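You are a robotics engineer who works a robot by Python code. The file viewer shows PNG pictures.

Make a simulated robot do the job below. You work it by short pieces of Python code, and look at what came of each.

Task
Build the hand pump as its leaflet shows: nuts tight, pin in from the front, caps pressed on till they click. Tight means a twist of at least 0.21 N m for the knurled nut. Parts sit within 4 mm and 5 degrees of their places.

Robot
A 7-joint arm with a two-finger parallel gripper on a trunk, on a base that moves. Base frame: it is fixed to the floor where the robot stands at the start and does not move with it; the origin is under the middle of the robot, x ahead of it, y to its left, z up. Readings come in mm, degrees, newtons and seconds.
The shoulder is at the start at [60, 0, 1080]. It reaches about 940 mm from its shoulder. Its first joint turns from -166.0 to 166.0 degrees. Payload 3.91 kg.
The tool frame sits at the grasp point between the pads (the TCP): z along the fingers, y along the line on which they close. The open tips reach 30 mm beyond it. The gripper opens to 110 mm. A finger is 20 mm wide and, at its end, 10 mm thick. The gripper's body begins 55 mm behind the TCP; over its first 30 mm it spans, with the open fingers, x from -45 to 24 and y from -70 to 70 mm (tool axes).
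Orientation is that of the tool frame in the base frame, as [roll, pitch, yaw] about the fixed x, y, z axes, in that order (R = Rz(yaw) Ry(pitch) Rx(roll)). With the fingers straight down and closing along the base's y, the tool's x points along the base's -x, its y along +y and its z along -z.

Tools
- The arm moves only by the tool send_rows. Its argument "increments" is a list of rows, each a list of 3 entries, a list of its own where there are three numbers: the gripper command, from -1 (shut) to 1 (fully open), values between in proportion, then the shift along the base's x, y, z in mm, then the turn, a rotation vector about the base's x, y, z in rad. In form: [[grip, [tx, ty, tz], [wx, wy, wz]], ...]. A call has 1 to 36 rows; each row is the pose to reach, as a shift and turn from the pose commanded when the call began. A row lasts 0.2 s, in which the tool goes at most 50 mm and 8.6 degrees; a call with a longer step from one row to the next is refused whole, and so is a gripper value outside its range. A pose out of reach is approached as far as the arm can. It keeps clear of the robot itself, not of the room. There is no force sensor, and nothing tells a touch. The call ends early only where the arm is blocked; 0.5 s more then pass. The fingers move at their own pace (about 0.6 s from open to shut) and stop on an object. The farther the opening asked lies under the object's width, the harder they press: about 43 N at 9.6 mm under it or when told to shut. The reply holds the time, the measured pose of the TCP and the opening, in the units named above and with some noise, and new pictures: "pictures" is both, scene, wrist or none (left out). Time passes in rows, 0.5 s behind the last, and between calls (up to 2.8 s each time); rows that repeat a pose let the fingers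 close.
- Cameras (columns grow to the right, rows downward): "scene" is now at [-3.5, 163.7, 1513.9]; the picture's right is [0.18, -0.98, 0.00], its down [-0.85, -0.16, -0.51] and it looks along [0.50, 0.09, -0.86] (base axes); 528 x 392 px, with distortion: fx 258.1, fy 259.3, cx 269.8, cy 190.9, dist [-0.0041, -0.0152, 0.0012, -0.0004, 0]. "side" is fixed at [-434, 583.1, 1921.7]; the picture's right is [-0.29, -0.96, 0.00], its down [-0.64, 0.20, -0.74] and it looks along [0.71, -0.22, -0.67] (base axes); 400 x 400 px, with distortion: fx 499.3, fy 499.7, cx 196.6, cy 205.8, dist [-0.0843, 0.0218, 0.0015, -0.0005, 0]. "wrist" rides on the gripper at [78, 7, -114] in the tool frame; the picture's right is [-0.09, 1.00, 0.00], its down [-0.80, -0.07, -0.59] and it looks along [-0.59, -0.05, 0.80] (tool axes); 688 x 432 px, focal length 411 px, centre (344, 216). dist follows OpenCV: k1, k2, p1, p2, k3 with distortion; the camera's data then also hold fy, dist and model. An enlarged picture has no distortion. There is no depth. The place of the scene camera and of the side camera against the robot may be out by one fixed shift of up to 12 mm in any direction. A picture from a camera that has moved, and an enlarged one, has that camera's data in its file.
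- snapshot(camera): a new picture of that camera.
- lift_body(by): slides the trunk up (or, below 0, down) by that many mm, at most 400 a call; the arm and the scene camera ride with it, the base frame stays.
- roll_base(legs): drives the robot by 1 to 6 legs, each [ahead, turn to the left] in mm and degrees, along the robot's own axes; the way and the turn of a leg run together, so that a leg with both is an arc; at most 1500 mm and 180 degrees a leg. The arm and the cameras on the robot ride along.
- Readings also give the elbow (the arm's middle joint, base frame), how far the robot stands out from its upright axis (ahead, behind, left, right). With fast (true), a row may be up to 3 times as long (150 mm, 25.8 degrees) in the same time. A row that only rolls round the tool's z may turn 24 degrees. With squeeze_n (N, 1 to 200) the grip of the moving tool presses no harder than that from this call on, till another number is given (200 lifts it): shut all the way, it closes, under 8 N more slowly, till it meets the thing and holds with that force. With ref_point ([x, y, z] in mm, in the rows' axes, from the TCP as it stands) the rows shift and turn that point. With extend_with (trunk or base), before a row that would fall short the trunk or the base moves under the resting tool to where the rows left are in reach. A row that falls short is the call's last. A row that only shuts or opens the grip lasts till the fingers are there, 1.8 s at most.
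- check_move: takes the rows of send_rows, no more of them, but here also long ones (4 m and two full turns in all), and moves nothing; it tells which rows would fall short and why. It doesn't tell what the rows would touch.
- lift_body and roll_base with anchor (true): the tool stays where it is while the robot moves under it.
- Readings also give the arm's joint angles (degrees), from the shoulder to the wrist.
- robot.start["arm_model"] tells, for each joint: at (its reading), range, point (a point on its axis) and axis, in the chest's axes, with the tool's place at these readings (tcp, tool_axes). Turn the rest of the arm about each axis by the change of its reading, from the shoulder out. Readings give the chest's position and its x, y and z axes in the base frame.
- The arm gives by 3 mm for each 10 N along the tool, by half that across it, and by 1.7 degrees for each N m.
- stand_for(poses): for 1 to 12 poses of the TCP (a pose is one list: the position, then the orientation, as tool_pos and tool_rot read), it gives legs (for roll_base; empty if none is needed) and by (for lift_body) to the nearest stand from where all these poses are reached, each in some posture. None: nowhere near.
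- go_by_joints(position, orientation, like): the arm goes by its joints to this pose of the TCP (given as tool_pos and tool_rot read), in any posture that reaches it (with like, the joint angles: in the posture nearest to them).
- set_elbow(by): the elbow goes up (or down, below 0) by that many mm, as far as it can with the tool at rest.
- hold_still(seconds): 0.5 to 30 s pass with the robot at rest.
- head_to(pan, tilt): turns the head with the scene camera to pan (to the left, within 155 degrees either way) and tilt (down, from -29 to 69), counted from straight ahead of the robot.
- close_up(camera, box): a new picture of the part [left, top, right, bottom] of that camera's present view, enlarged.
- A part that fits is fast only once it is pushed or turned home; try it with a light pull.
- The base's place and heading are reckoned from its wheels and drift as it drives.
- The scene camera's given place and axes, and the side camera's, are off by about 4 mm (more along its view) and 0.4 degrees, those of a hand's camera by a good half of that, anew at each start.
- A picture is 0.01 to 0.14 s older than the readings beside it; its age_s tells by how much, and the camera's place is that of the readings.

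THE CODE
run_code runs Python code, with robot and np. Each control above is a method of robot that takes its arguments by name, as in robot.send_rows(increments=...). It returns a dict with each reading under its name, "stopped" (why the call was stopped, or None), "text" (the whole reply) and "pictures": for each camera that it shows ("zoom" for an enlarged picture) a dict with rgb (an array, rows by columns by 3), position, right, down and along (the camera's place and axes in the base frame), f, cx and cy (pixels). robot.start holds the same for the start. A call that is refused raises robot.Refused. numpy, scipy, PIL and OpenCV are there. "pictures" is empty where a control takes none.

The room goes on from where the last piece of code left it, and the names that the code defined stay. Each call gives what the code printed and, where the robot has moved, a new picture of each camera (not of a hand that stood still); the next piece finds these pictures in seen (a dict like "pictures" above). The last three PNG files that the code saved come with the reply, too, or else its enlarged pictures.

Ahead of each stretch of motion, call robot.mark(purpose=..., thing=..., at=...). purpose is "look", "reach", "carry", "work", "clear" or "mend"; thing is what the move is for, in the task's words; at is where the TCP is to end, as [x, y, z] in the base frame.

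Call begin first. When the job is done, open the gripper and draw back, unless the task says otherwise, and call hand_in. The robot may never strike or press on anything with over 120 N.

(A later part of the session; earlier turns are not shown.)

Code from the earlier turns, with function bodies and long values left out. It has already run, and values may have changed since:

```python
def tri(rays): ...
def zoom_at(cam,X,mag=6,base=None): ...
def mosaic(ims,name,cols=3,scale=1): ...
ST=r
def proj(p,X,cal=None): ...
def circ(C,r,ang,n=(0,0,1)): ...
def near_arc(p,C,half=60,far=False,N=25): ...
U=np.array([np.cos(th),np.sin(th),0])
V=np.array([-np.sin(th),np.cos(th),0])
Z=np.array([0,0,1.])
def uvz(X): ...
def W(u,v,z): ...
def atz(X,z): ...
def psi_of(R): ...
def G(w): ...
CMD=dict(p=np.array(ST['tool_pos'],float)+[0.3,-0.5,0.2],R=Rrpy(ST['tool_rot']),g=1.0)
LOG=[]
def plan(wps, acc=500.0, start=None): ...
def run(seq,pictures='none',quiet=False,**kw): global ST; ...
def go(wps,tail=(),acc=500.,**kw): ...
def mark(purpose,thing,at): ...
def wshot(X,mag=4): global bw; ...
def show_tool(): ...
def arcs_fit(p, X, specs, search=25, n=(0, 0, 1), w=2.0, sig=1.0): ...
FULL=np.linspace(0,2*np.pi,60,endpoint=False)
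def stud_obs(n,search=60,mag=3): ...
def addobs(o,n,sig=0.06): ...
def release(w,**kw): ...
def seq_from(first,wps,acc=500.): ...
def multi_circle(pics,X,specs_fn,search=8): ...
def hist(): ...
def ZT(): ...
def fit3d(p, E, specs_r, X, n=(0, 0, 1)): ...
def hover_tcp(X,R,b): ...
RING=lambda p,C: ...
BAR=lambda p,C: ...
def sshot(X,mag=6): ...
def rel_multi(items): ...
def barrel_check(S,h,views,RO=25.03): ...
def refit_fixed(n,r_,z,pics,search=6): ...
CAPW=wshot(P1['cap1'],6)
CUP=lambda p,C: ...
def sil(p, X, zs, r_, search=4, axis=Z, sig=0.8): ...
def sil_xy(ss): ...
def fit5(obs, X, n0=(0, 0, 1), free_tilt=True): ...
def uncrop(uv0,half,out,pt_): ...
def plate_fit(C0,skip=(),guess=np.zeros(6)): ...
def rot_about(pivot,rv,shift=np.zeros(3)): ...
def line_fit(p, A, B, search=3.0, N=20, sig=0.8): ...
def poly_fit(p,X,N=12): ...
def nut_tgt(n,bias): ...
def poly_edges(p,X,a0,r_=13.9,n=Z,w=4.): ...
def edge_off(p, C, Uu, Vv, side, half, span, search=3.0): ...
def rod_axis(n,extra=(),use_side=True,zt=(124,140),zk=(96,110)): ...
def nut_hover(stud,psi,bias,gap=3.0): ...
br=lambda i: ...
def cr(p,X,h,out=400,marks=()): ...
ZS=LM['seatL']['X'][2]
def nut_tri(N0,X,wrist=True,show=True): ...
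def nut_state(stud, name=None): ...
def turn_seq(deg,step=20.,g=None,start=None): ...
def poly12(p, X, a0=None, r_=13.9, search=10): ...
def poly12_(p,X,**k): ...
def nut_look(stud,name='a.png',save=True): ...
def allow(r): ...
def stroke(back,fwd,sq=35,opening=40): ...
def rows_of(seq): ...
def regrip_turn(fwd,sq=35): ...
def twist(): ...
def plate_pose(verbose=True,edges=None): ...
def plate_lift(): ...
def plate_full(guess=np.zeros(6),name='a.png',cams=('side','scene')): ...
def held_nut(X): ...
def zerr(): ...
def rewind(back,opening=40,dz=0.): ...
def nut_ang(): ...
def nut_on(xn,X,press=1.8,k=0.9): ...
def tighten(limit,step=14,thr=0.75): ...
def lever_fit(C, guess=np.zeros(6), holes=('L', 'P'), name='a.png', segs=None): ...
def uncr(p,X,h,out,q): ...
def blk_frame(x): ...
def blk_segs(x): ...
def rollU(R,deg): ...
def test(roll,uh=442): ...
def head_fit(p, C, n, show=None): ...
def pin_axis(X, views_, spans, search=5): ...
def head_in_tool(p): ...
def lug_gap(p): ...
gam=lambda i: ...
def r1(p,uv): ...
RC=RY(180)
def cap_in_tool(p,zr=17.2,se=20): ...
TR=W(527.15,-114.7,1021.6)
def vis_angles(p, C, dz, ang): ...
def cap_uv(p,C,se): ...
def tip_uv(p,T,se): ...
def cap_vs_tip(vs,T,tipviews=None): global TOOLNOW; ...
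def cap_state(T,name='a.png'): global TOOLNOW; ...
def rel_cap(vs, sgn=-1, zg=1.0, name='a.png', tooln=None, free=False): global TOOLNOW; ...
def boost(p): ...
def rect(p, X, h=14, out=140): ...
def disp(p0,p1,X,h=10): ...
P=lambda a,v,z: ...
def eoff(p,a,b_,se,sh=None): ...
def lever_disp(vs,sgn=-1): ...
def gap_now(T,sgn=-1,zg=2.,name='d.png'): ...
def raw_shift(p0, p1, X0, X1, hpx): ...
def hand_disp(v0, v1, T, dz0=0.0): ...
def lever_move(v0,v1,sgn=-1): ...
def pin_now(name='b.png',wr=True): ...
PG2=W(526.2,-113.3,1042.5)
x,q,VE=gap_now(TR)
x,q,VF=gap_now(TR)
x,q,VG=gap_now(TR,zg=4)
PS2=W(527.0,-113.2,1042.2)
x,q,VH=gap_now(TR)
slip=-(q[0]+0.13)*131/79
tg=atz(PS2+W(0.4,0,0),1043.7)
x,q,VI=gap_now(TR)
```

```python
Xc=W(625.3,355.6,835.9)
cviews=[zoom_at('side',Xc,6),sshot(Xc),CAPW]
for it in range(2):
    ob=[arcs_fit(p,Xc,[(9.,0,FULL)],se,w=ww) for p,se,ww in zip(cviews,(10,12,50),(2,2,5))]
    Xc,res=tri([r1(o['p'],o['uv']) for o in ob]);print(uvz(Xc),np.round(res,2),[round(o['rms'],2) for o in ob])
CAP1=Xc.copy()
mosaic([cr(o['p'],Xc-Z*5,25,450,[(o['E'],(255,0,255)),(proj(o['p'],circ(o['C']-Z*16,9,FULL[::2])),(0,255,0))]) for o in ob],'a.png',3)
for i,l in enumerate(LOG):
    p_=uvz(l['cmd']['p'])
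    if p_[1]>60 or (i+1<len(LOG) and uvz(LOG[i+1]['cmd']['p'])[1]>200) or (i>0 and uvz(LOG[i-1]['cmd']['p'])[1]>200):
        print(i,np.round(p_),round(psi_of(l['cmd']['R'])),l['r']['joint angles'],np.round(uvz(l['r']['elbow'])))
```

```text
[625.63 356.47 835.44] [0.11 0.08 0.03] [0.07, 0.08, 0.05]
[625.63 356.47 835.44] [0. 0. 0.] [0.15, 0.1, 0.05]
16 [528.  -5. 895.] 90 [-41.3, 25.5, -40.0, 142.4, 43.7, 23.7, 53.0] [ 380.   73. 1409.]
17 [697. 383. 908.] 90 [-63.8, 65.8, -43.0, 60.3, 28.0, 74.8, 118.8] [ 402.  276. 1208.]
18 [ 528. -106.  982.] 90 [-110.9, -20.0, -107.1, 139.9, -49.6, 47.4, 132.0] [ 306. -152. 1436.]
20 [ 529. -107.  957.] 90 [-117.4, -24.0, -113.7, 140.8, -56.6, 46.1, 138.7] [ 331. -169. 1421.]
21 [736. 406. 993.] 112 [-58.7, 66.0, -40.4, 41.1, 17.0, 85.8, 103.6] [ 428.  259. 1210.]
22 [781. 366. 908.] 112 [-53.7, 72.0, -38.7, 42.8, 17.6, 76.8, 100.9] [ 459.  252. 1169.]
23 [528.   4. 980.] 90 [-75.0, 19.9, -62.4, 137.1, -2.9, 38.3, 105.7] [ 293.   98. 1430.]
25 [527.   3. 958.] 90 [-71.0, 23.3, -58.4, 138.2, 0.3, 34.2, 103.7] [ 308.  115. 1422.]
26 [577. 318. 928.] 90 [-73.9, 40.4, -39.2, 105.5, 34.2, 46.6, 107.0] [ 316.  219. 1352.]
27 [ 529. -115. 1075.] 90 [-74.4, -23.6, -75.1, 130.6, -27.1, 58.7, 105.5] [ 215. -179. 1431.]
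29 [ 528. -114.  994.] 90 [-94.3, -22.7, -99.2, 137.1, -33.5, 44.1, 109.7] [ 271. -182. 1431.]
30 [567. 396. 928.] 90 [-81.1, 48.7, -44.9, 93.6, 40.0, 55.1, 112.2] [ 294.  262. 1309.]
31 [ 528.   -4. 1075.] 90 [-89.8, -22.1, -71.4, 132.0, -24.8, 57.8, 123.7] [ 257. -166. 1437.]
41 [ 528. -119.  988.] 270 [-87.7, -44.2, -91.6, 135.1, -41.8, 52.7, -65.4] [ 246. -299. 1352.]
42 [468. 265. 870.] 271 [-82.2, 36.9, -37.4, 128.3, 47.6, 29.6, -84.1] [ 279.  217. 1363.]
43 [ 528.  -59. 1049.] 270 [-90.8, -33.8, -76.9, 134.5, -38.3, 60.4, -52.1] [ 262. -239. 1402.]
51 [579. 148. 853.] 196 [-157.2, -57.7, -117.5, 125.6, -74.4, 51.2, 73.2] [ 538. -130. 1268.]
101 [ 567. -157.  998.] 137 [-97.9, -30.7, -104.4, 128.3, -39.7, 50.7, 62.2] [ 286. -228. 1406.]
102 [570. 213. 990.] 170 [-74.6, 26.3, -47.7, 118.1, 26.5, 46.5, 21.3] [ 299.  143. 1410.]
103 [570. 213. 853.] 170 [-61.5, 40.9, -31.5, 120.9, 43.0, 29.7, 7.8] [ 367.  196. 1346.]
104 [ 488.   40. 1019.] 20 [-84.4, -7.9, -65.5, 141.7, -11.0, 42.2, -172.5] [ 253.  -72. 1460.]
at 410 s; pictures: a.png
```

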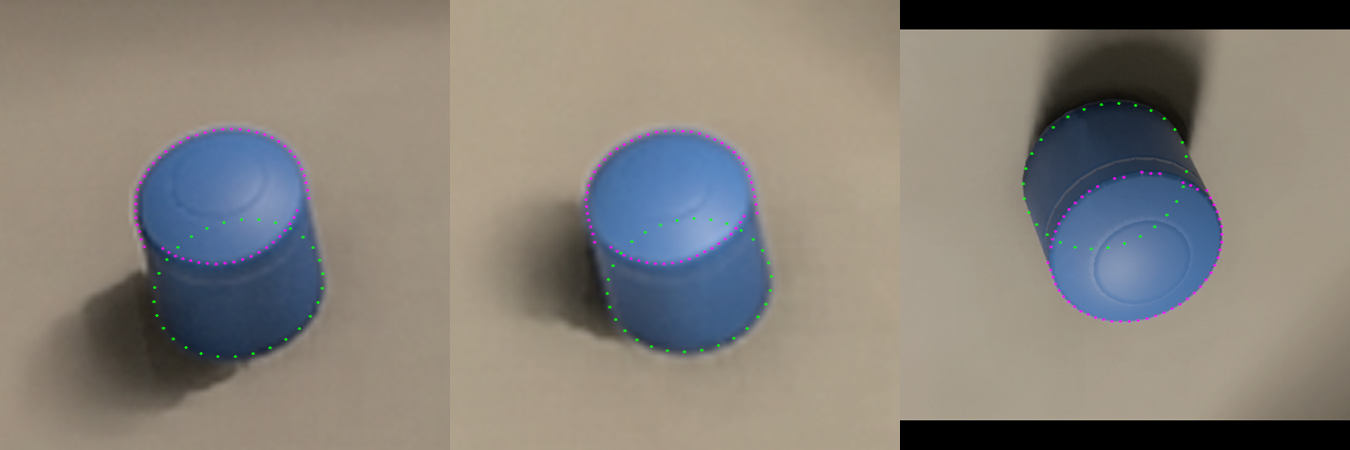

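```python
tg=atz(PS2+W(0.1,0,0),1040.2)
mark('work','blue cap',tg)
go([dict(p=tg,v=15)])
p0=CMD['p'].copy();mark('clear','blue cap',atz(p0,1085))
run(release(32))
CG1=atz(CAP1,852.8)+W(0.4,1.1,0)
wps=[dict(p=atz(p0,1090),r=20,v=160),dict(p=W(490,70,1095),r=100),dict(p=atz(CG1-U*12-V*12,1020),g=G(34),r=60),dict(p=atz(CG1,965))]
seq=plan(wps);t=robot.check_move(increments=rows_of(seq))['text'];print(t)
for g_,x_,R_ in seq: print(np.round(uvz(x_+R_@[0,0,30])),end=' ')
if t.startswith('every'):
    mark('reach','blue cap',CG1);run(seq);print(uvz(ST['elbow']))
    X=W(527.45,-59.44,ZS+123)
    LS3=zoom_at('side',X,6);LC3=sshot(X,6)
    mosaic([LS3,LC3],'a.png',cols=2,scale=1.8)
```

```text
rows 2 t 410.8 uvz [ 527.4  -113.99 1040.6 ] err [ 0.3  -0.79  0.4 ] [ 0.   -0.3   0.07] w 16.4 j [-77.1, -11.2, -86.0, 133.7, -15.1, 47.9, 1.4] chest 1080.4
rows 1 t 411.4 uvz [ 528.52 -113.94 1039.6 ] err [ 1.42 -0.74 -0.6 ] [-0.1   0.3  -0.13] w 31.6 j [-78.8, -11.0, -87.7, 133.5, -15.0, 48.2, 1.4] chest 1080.2
every row is in reach
[ 527. -113. 1019.] [ 527. -113. 1045.] [ 522.  -87. 1061.] [ 513.  -45. 1062.] [ 505.   -2. 1063.] [ 503.   41. 1061.] [ 507.   84. 1056.] [ 517.  126. 1049.] [ 533.  165. 1039.] [ 550.  204. 1029.] [ 567.  242. 1018.] [ 585.  281. 1008.] [602. 318. 994.] [617. 346. 967.] [624. 356. 944.] [626. 358. 935.] rows 16 t 415.0 uvz [626.25 356.88 964.7 ] err [ 0.22 -0.69 -0.3 ] [-0.1   0.   -0.03] w 33.2 j [-64.8, 41.8, -31.2, 89.9, 24.7, 55.3, 25.9] chest 1080.4
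[ 357.88  209.06 1342.5 ]
at 415 s; pictures: scene, wrist, side, a.png
```

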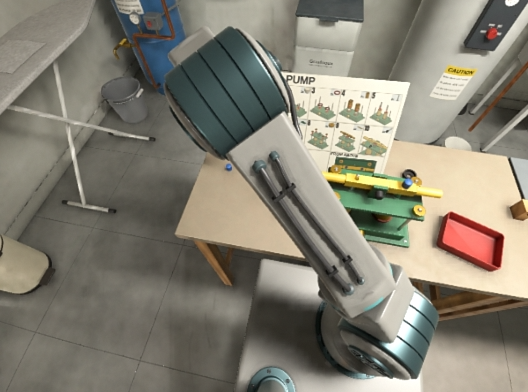

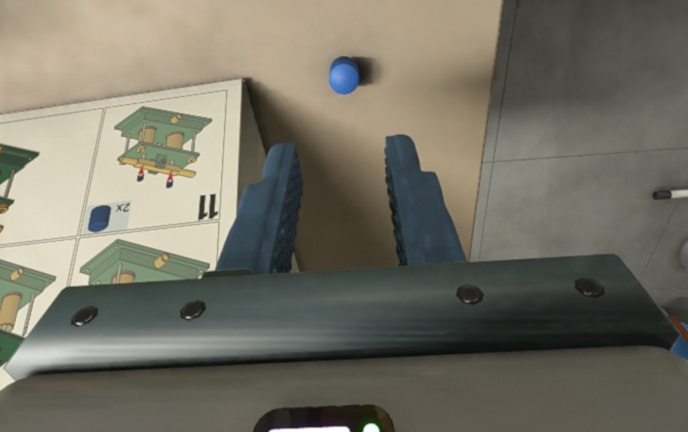

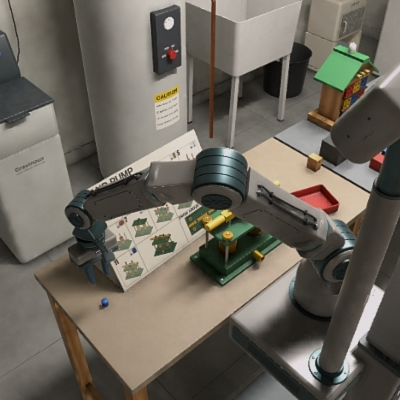

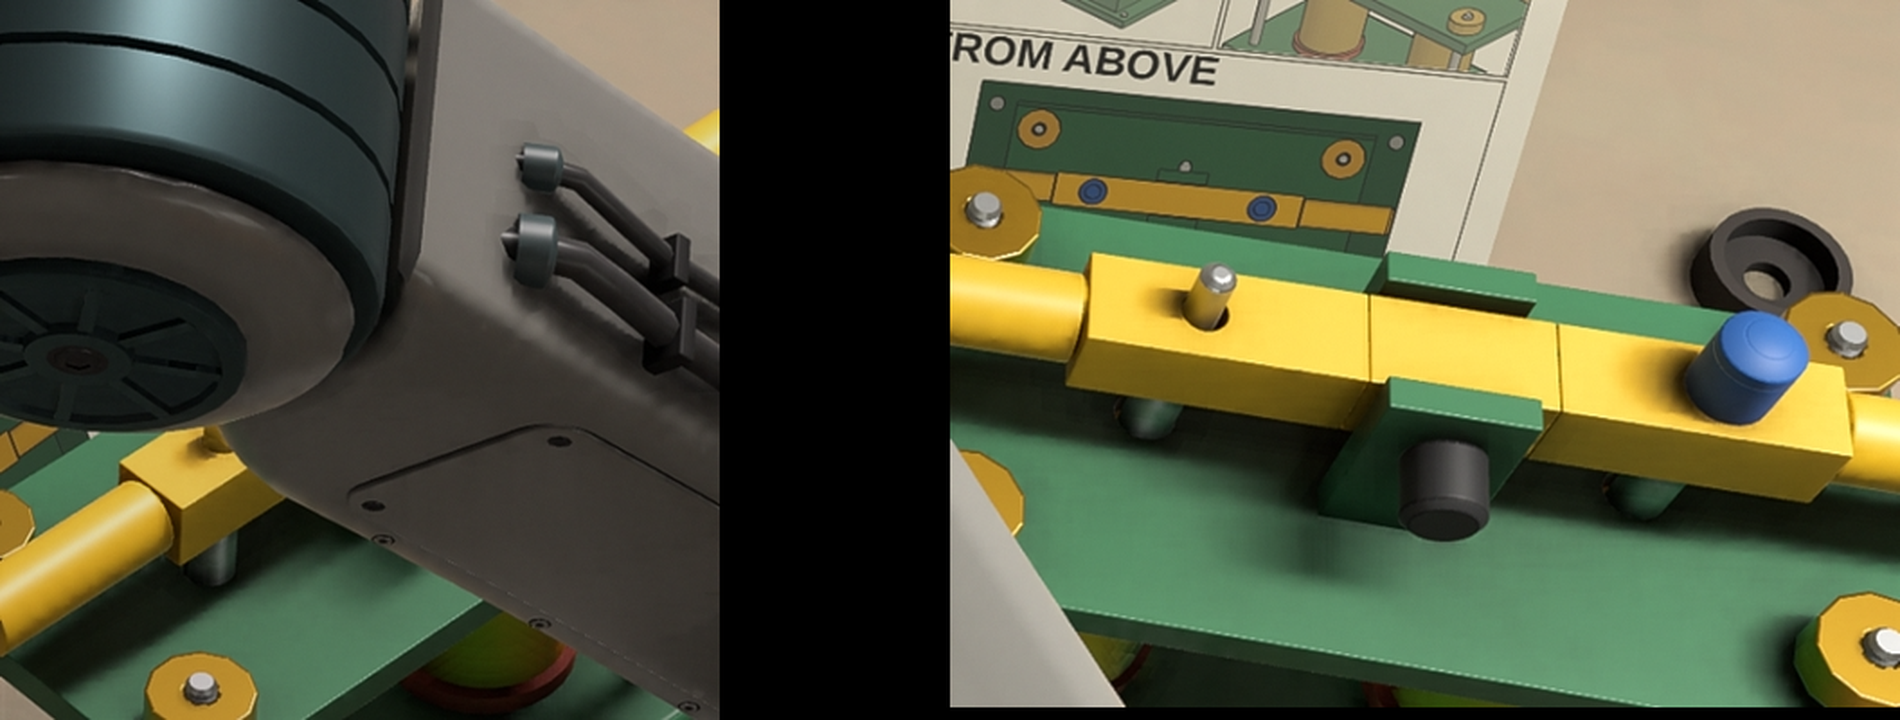

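```python
CW=wshot(CAP1,4);pt,Rt=show_tool()
o=arcs_fit(CW,CAP1,[(9.,0,FULL),(9.,-16,near_arc(CW,CAP1,70))],25,w=3)
rel=uvz(o['C']-pt);print('cap',uvz(o['C']),'rel',rel,o['rms'])
tg=atz((CMD['p']+W(rel[0],rel[1],0)+CG1)/2,852.6);print(uvz(tg),uvz(CG1))
if np.linalg.norm(tg-CG1)<2.5:
    mark('reach','blue cap',tg)
    go([dict(p=atz(tg,885),v=170,r=0),dict(p=tg,g=G(29),v=90)],tail=[-1],squeeze_n=43)
    CW2=wshot(CAP1-Z*5,3.5);pt,Rt=show_tool()
    q,q3,o=cap_in_tool(boost(CW2));print(q,q3,o['rms'],'z from bench',pt[2]-CAP1[2],ST['tool_pos'][2]-CAP1[2],CMD['p'][2]-CAP1[2])
    mosaic([cr(CW2,CAP1-Z*5,22,600,[(o['E'],(255,0,255))]),cr(zoom_at('side',CAP1,6),CAP1,35,600)],'a.png',2)
```

```text
tool [627.58 357.72 964.57] cmd-tool [-1.55 -0.15  0.43] rot err [-0.07 -0.06 -0.03]
cap [626.93 357.76 835.44] rel [  -0.64    0.05 -129.13] 0.03680515038636578
[625.71 357.59 852.6 ] [626.03 357.57 852.8 ]
rows 7 t 417.3 uvz [627.72 356.98 853.2 ] err [ 2.02 -0.61  0.6 ] [ 0.2   0.3  -0.04] w 17.2 j [-61.4, 51.9, -26.0, 91.5, 30.3, 43.9, 21.9] chest 1079.8
tool [626.96 357.37 852.38] cmd-tool [-1.25  0.22  0.22] rot err [ 0.16  0.35 -0.06]
[ 0.75 -0.14 17.2 ] [ 1.81 -0.03 15.63] 0.04396693880590696 z from bench 16.94351769915329 17.76350070700755 17.16350070700753
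at 417 s; pictures: scene, wrist, side, a.png
```

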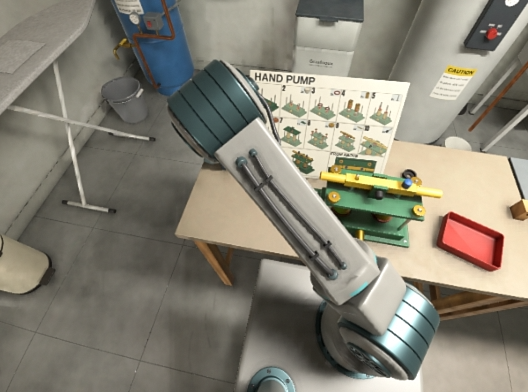

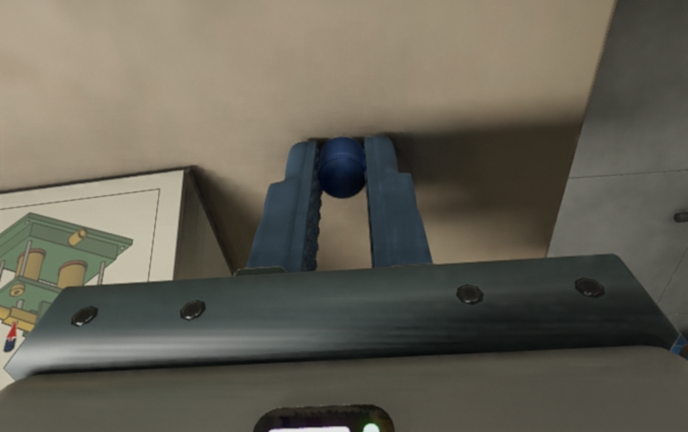

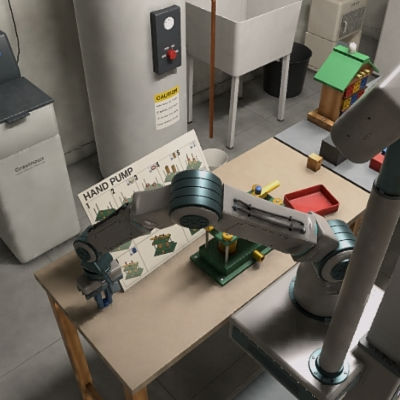

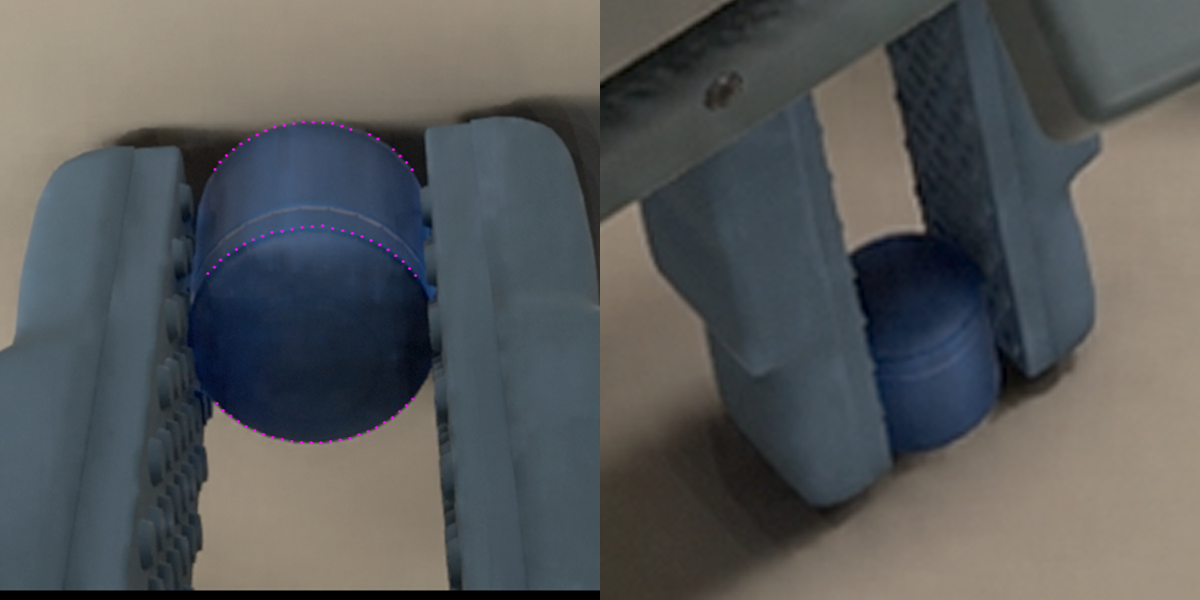

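```python
HELD=np.array([0.75,-0.15,33.2]);Q0=q.copy()
TL=W(526.9,-4.5,1023.2);BIAS=W(0.2,1.4,0.2)
hv=hover_tcp(TL+Z*24,RC,BIAS)
mark('carry','blue cap',hover_tcp(TL-Z*12.5,RC,BIAS))
wps=[dict(p=atz(CMD['p']-U*12,1010),r=90),dict(p=W(540,80,1108),r=60),dict(p=hv,v=130)]
seq=plan(wps)
for g_,x_,R_ in seq: print(np.round(uvz(x_+R_@HELD)),end=' ')
t=robot.check_move(increments=rows_of(seq))['text'];print(t)
if t.startswith('every'):
    run(seq);print(uvz(ST['elbow']))
    CW3=wshot(TL+Z*12,2.5);pt,Rt=show_tool()
    q,q3,o=cap_in_tool(boost(CW3));print(q,q3,o['rms'])
    s3=zoom_at('side',TL,6);c3=sshot(TL)
    xc,xt=cap_vs_tip([CW3,s3,c3],TL)
```

```text
[624. 357. 829.] [622. 357. 858.] [618. 357. 903.] [612. 346. 946.] [603. 319. 982.] [ 593.  281. 1004.] [ 582.  239. 1019.] [ 570.  198. 1033.] [ 559.  156. 1048.] [ 549.  114. 1061.] [ 541.   79. 1065.] [ 536.   54. 1064.] [ 532.   29. 1058.] [ 528.    6. 1050.] [ 527.   -3. 1047.] every row is in reach
rows 15 t 421.2 uvz [ 528.76   -3.9  1079.8 ] err [ 0.91 -0.95 -0.8 ] [-0.3   0.1  -0.03] w 17.2 j [-62.7, -8.7, -52.8, 131.3, -8.8, 54.4, 15.4] chest 1080.0
[ 233.43  -80.56 1457.2 ]
tool [ 529.26   -5.24 1081.79] cmd-tool [-1.41  2.29 -1.19] rot err [-0.09  0.07  0.05]
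[ 0.75 -0.14 17.2 ] [ 1.17 -0.14 16.58] 0.09499014157031027
cap [ 528.62   -5.49 1047.14] [0.7  0.55 0.41] tip [ 527.81   -5.05 1021.48] [0.91 0.63 0.35] diff [ 0.82 -0.44 25.65]
at 421 s; pictures: scene, wrist, side, a.png
```

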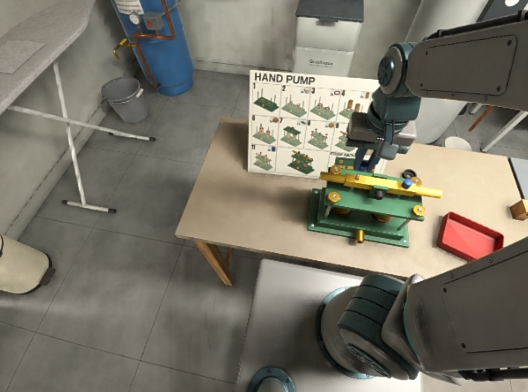

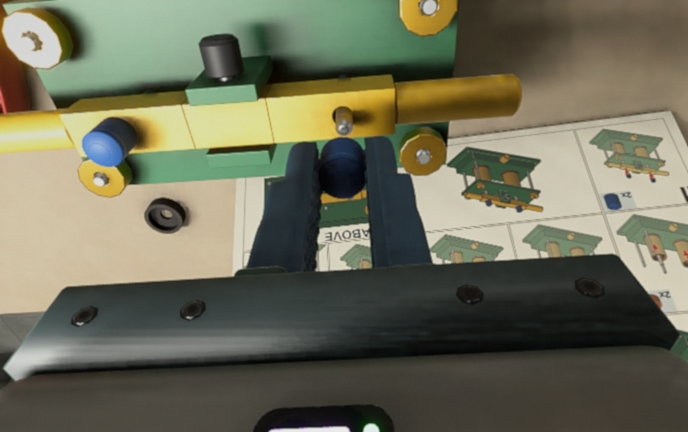

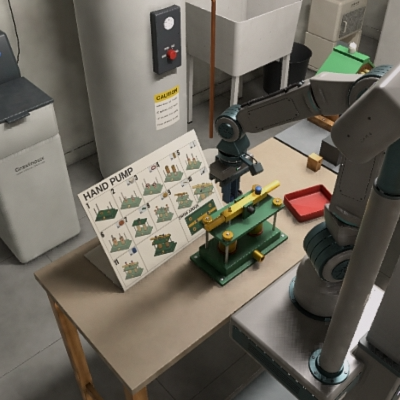

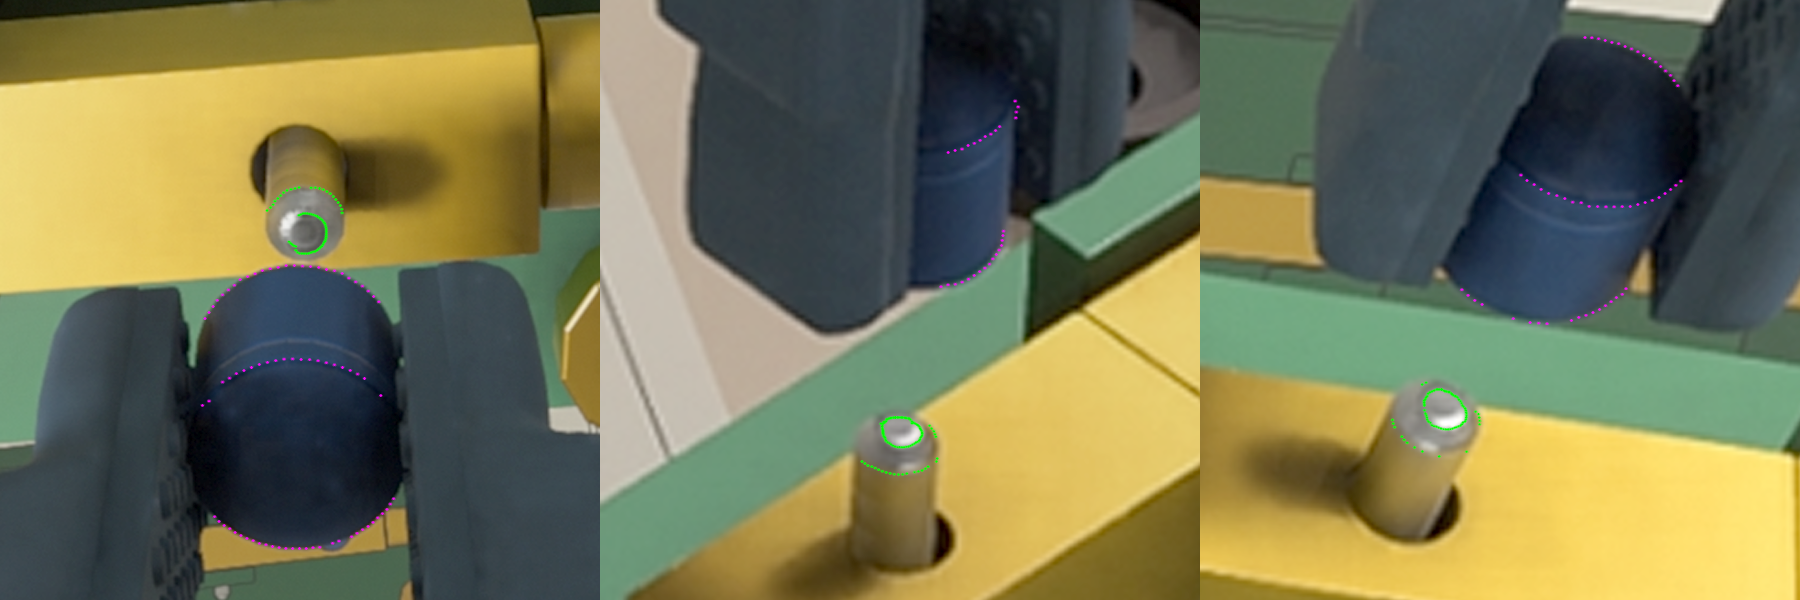

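```python
HV=CMD['p'].copy();cor=W(-0.85,0.1,0)
go([dict(p=HV+cor-Z*19,v=70,r=0),dict(p=HV+cor-Z*30,v=20)])
x,q,VJ=gap_now(TL,sgn=1,zg=8.5,name='a.png');print(x,q);show_tool()
print('lever',lever_move((CW3,s3,c3),VJ,1))
```

```text
rows 5 t 422.5 uvz [ 528.29   -4.45 1050.3 ] err [ 1.29 -1.6  -0.3 ] [-0.3   0.1  -0.03] w 17.2 j [-62.6, -4.3, -55.1, 134.2, -4.9, 48.3, 11.0] chest 1080.0
[-0.16 -0.89 10.24] [ 0.7  -0.12 17.2 ]
tool [ 527.28   -5.9  1050.23] cmd-tool [-0.28  3.05  0.37] rot err [-0.19  0.05 -0.05]
lever [ 0.01 -0.14 -0.14]
at 423 s; pictures: scene, wrist, side, a.png
```

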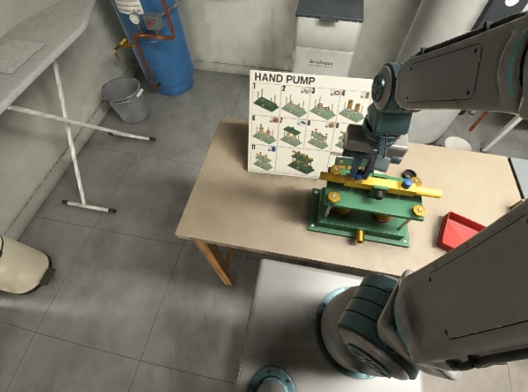

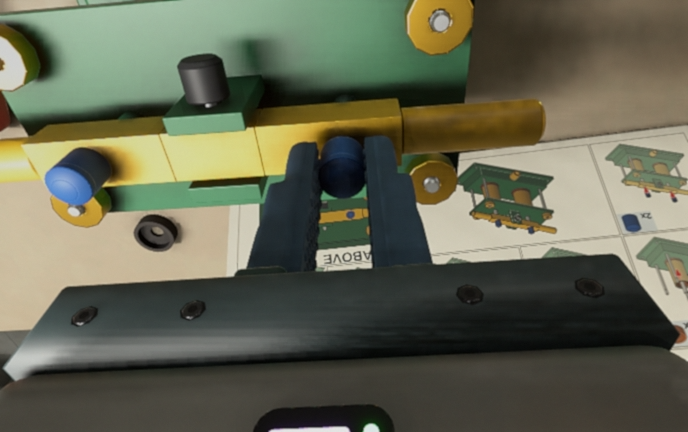

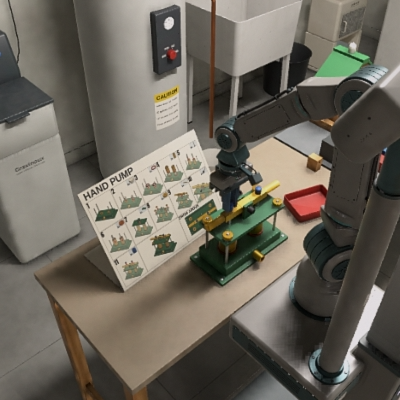

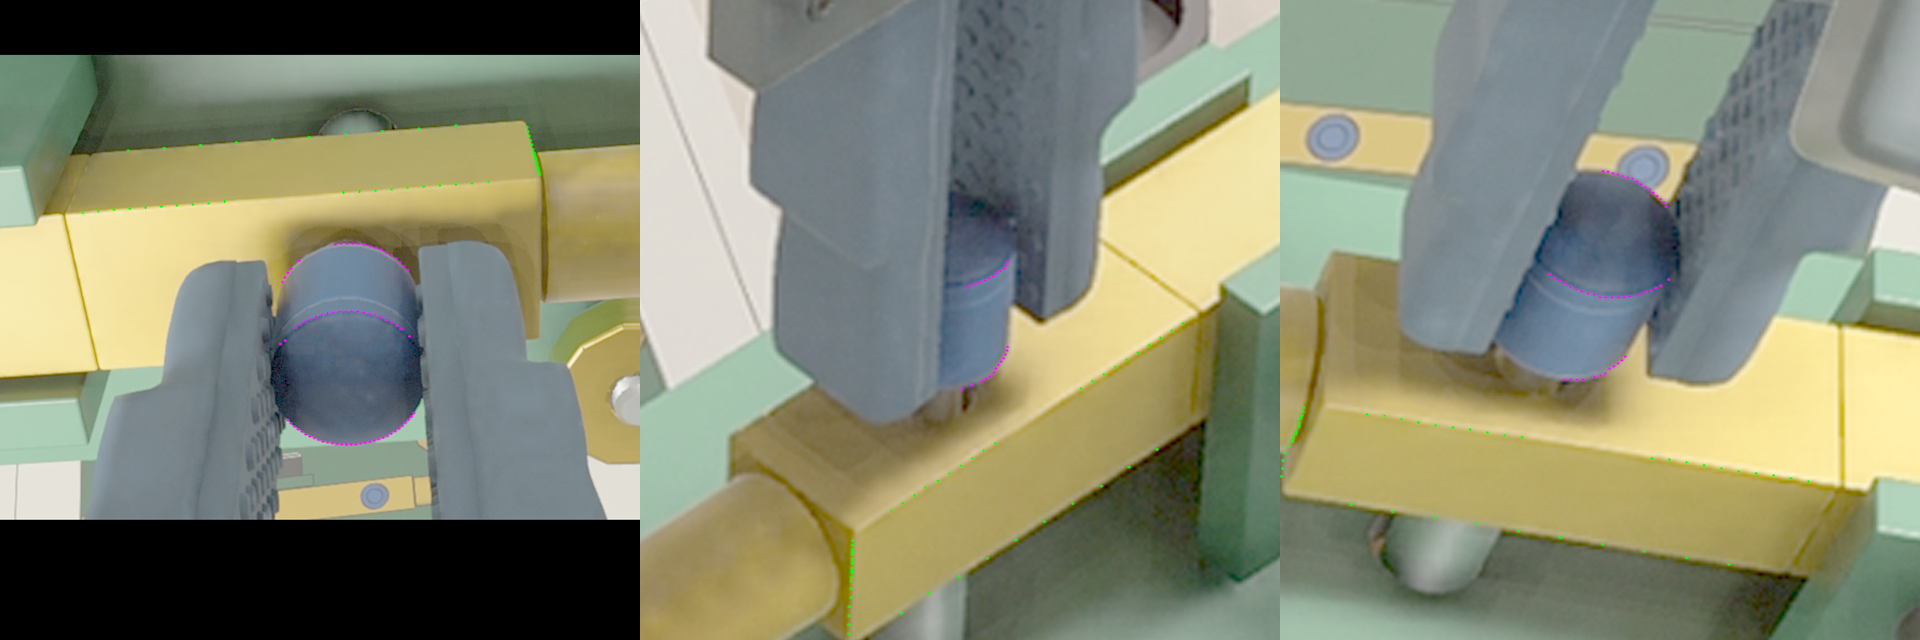

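```python
PS1=atz(CMD['p']+W(0,0.8,0),1042.0)
mark('work','blue cap',PS1-Z*9)
go([dict(p=PS1+Z*4,v=22,r=0),dict(p=PS1-Z*9,v=22)])
x,q,VK=gap_now(TL,sgn=1,zg=2,name='a.png');print('pressed',x,q);show_tool()
slip=-(q[0]-0.72)*131/79;print('slip',slip)
print('lever',lever_move(VJ,VK,1))
```

```text
rows 5 t 424.0 uvz [ 528.56   -3.59 1042.  ] err [ 1.56 -1.54  9.  ] [-0.2  -0.2  -0.04] w 17.2 j [-62.3, -1.7, -55.9, 134.7, -2.2, 46.2, 8.0] chest 1079.1
pressed [ 0.34 -0.29  1.9 ] [ 0.24 -0.16 17.2 ]
tool [ 527.85   -4.21 1042.39] cmd-tool [-0.85  2.16 -9.39] rot err [-0.09 -0.15  0.06]
slip 0.7943173892153094
lever [ 2.42 -1.11 -1.33]
at 424 s; pictures: scene, wrist, side, a.png
```

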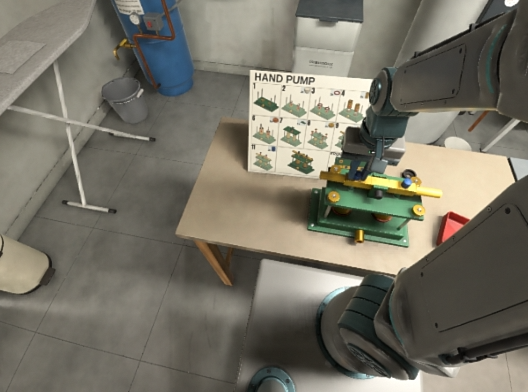

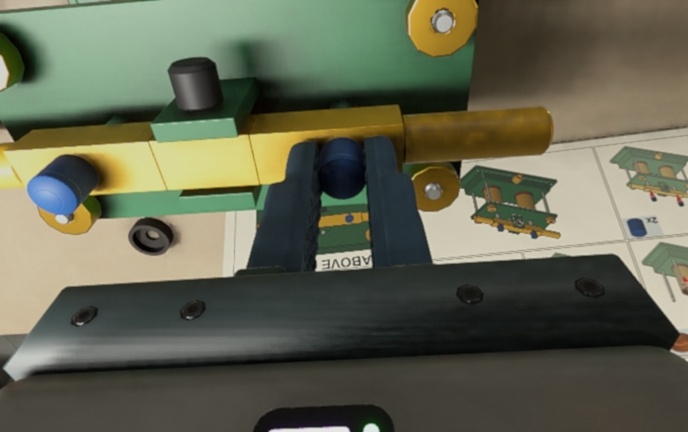

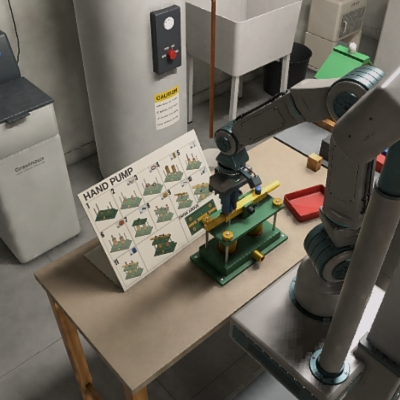

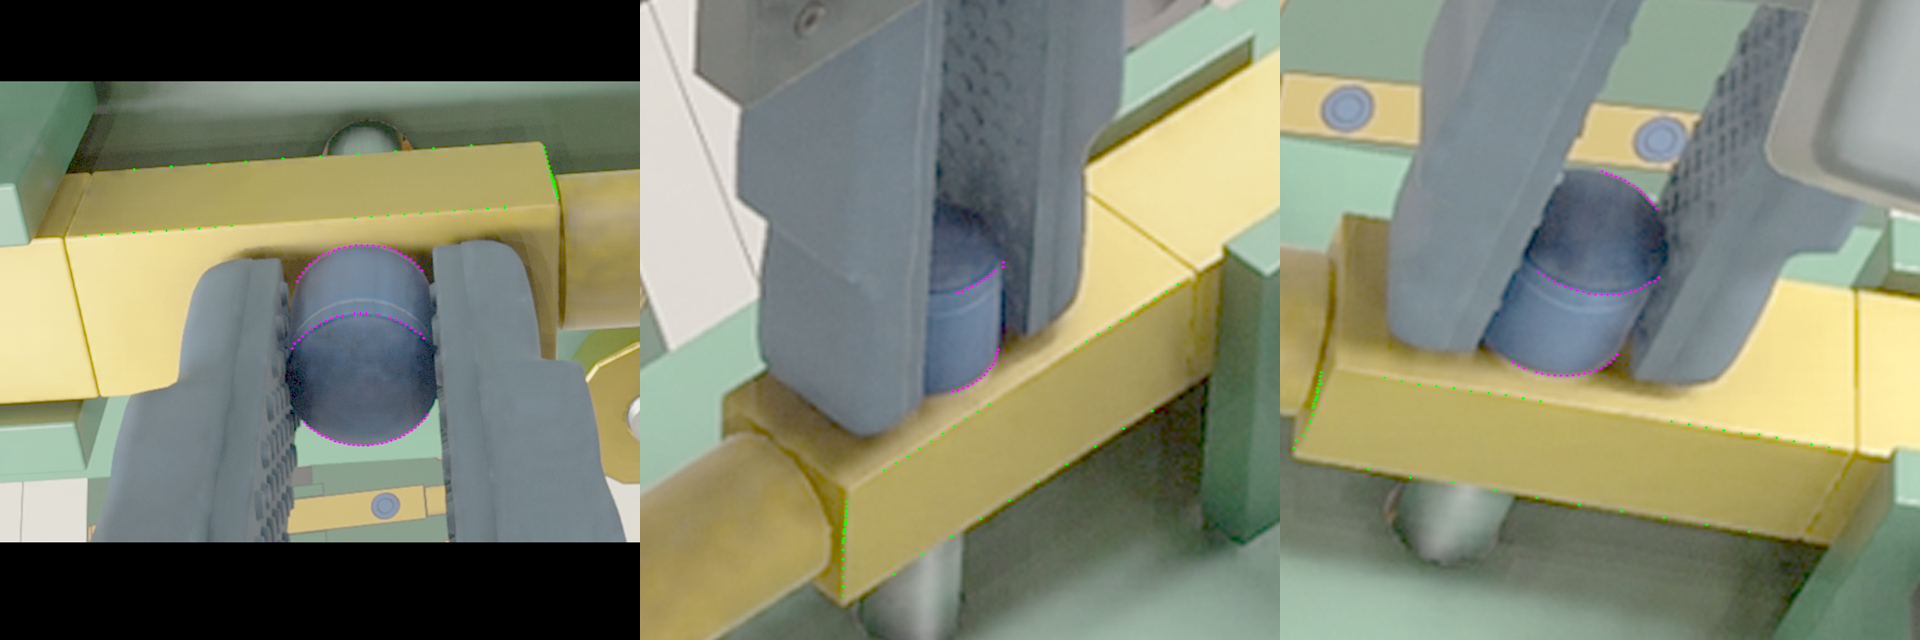

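```python
tg=atz(PS1+W(0.3,0,0),1043.8)
mark('work','blue cap',tg)
go([dict(p=tg,v=15)])
x,q,VL=gap_now(TL,sgn=1,zg=3,name='d.png');print('pulled',x,q)
print('lever moved',lever_move(VK,VL,1))
print('hand moved',np.linalg.lstsq(*hand_disp(VK,VL,TL,1.5)[:2],rcond=None)[0])
mosaic([cr(v[k],atz(TL,1005),40,600) for k in (1,2) for v in (VK,VL)],'a.png',2)
```

```text
rows 4 t 425.1 uvz [ 528.     -3.89 1042.  ] err [ 0.7  -1.84 -1.8 ] [-0.2   0.1  -0.03] w 17.2 j [-62.2, -2.7, -55.3, 134.9, -3.4, 46.7, 9.3] chest 1079.7
pulled [ 0.69 -0.73  1.48] [ 0.17 -0.17 17.2 ]
lever moved [-2.69  1.28  3.44]
hand moved [-0.88 -0.38  0.94]
at 425 s; pictures: scene, wrist, side, d.png, a.png
```

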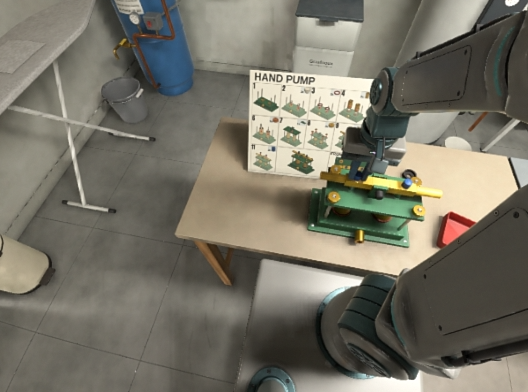

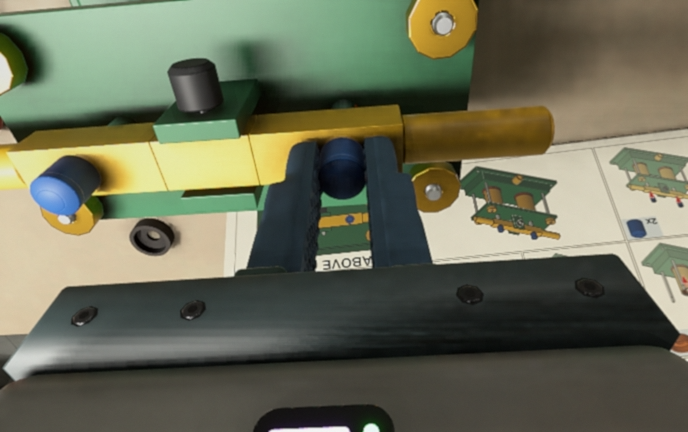

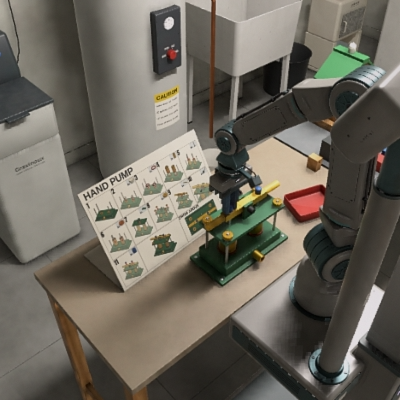

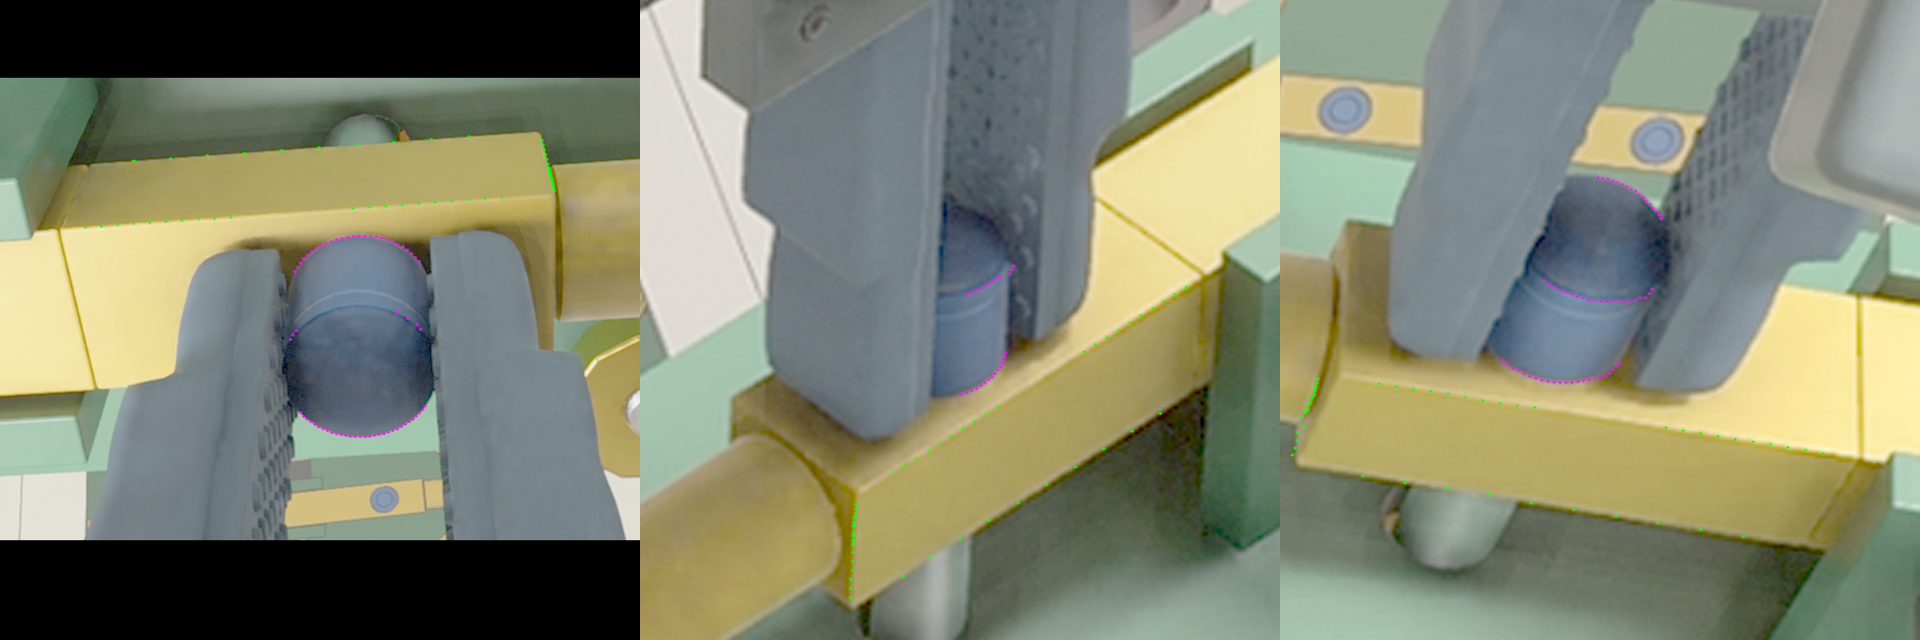

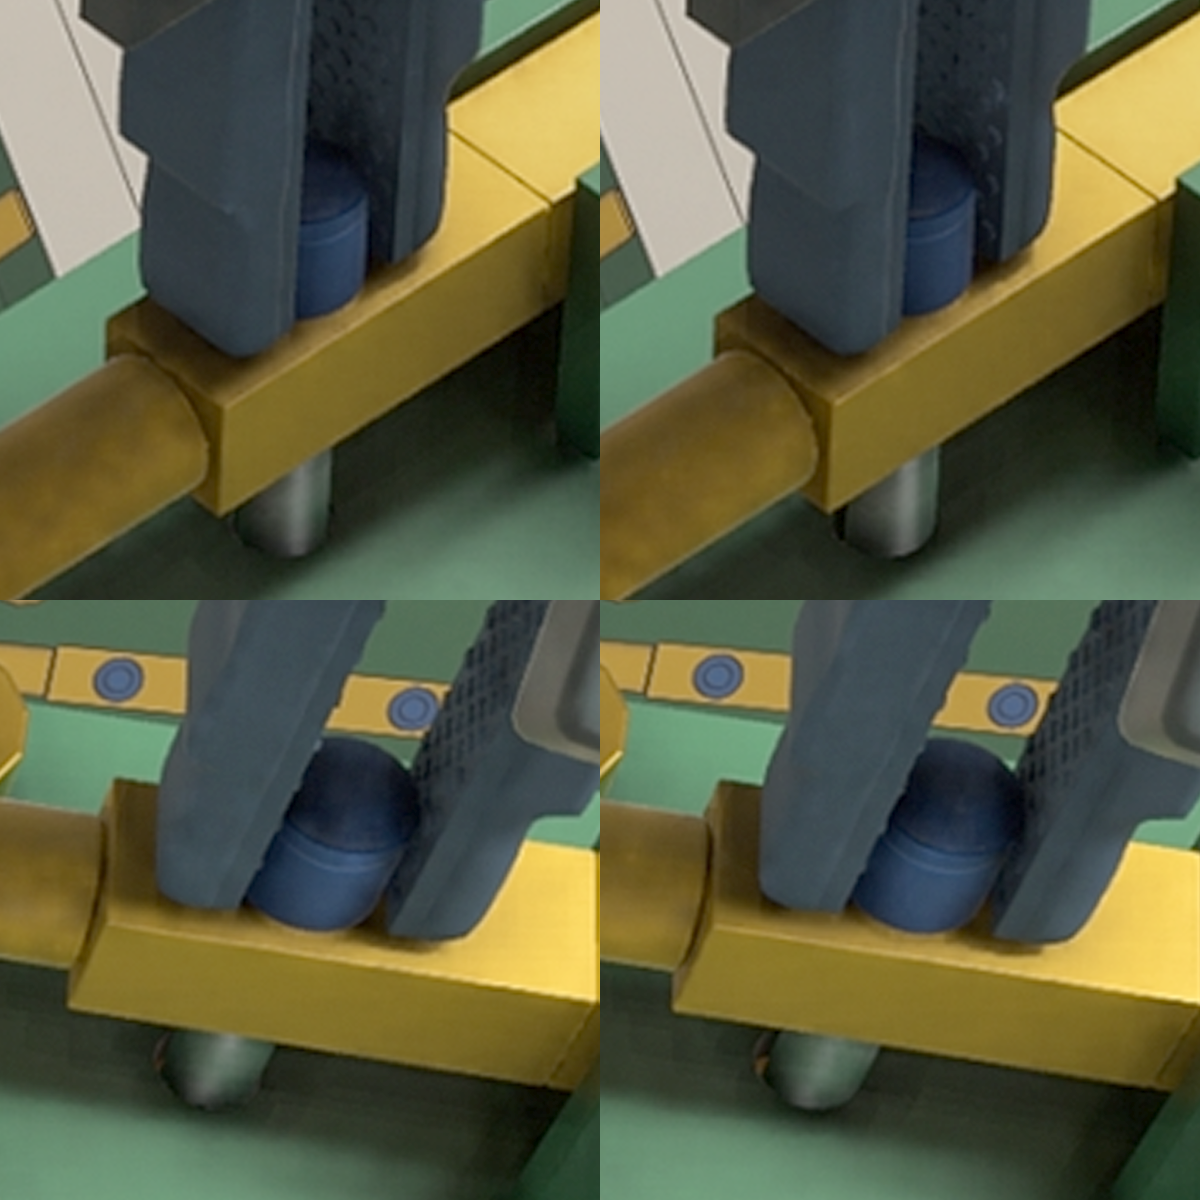

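```python
tg=atz(PS1+W(0.5,0.1,0),1044.7)
mark('work','blue cap',tg)
go([dict(p=tg,v=10)])
x,q,VM=gap_now(TL,sgn=1,zg=3,name='d.png');print('pulled',x,q)
print('hand moved',np.linalg.lstsq(*hand_disp(VK,VM,TL,1.8)[:2],rcond=None)[0])
Xl=P(-11.5,79.5,-3);A=[];B=[]
for k in (1,2):
    u0,u1,c=raw_shift(VK[k],VM[k],Xl,Xl+Z*1.5,26);J=np.array([proj(VM[k],Xl+e)[0]-proj(VM[k],Xl)[0] for e in (U,V,Z)]).T;d=u1-proj(VM[k],Xl)[0]
    if k==2: S=W(487,38.6,979);s0,s1,c2=raw_shift(VK[k],VM[k],S,S,24);d-=s1-proj(VM[k],S)[0]
    A+=list(J);B+=list(d)
print('lever end moved',np.linalg.lstsq(np.array(A),np.array(B),rcond=None)[0])
mosaic([cr(v[k],atz(TL,1005),40,600) for k in (1,2) for v in (VK,VL,VM)],'a.png',3)
```

```text
rows 1 t 425.6 uvz [ 528.1    -4.15 1044.3 ] err [ 0.6 -2.2 -0.4] [-0.2   0.1  -0.03] w 17.2 j [-62.2, -2.8, -55.3, 134.8, -3.4, 46.9, 9.4] chest 1079.9
pulled [ 0.43 -0.32  2.63] [ 0.18 -0.19 17.2 ]
hand moved [-0.67 -0.45  1.97]
lever end moved [-1.13 -0.52  2.81]
at 426 s; pictures: scene, wrist, side, d.png, a.png
```

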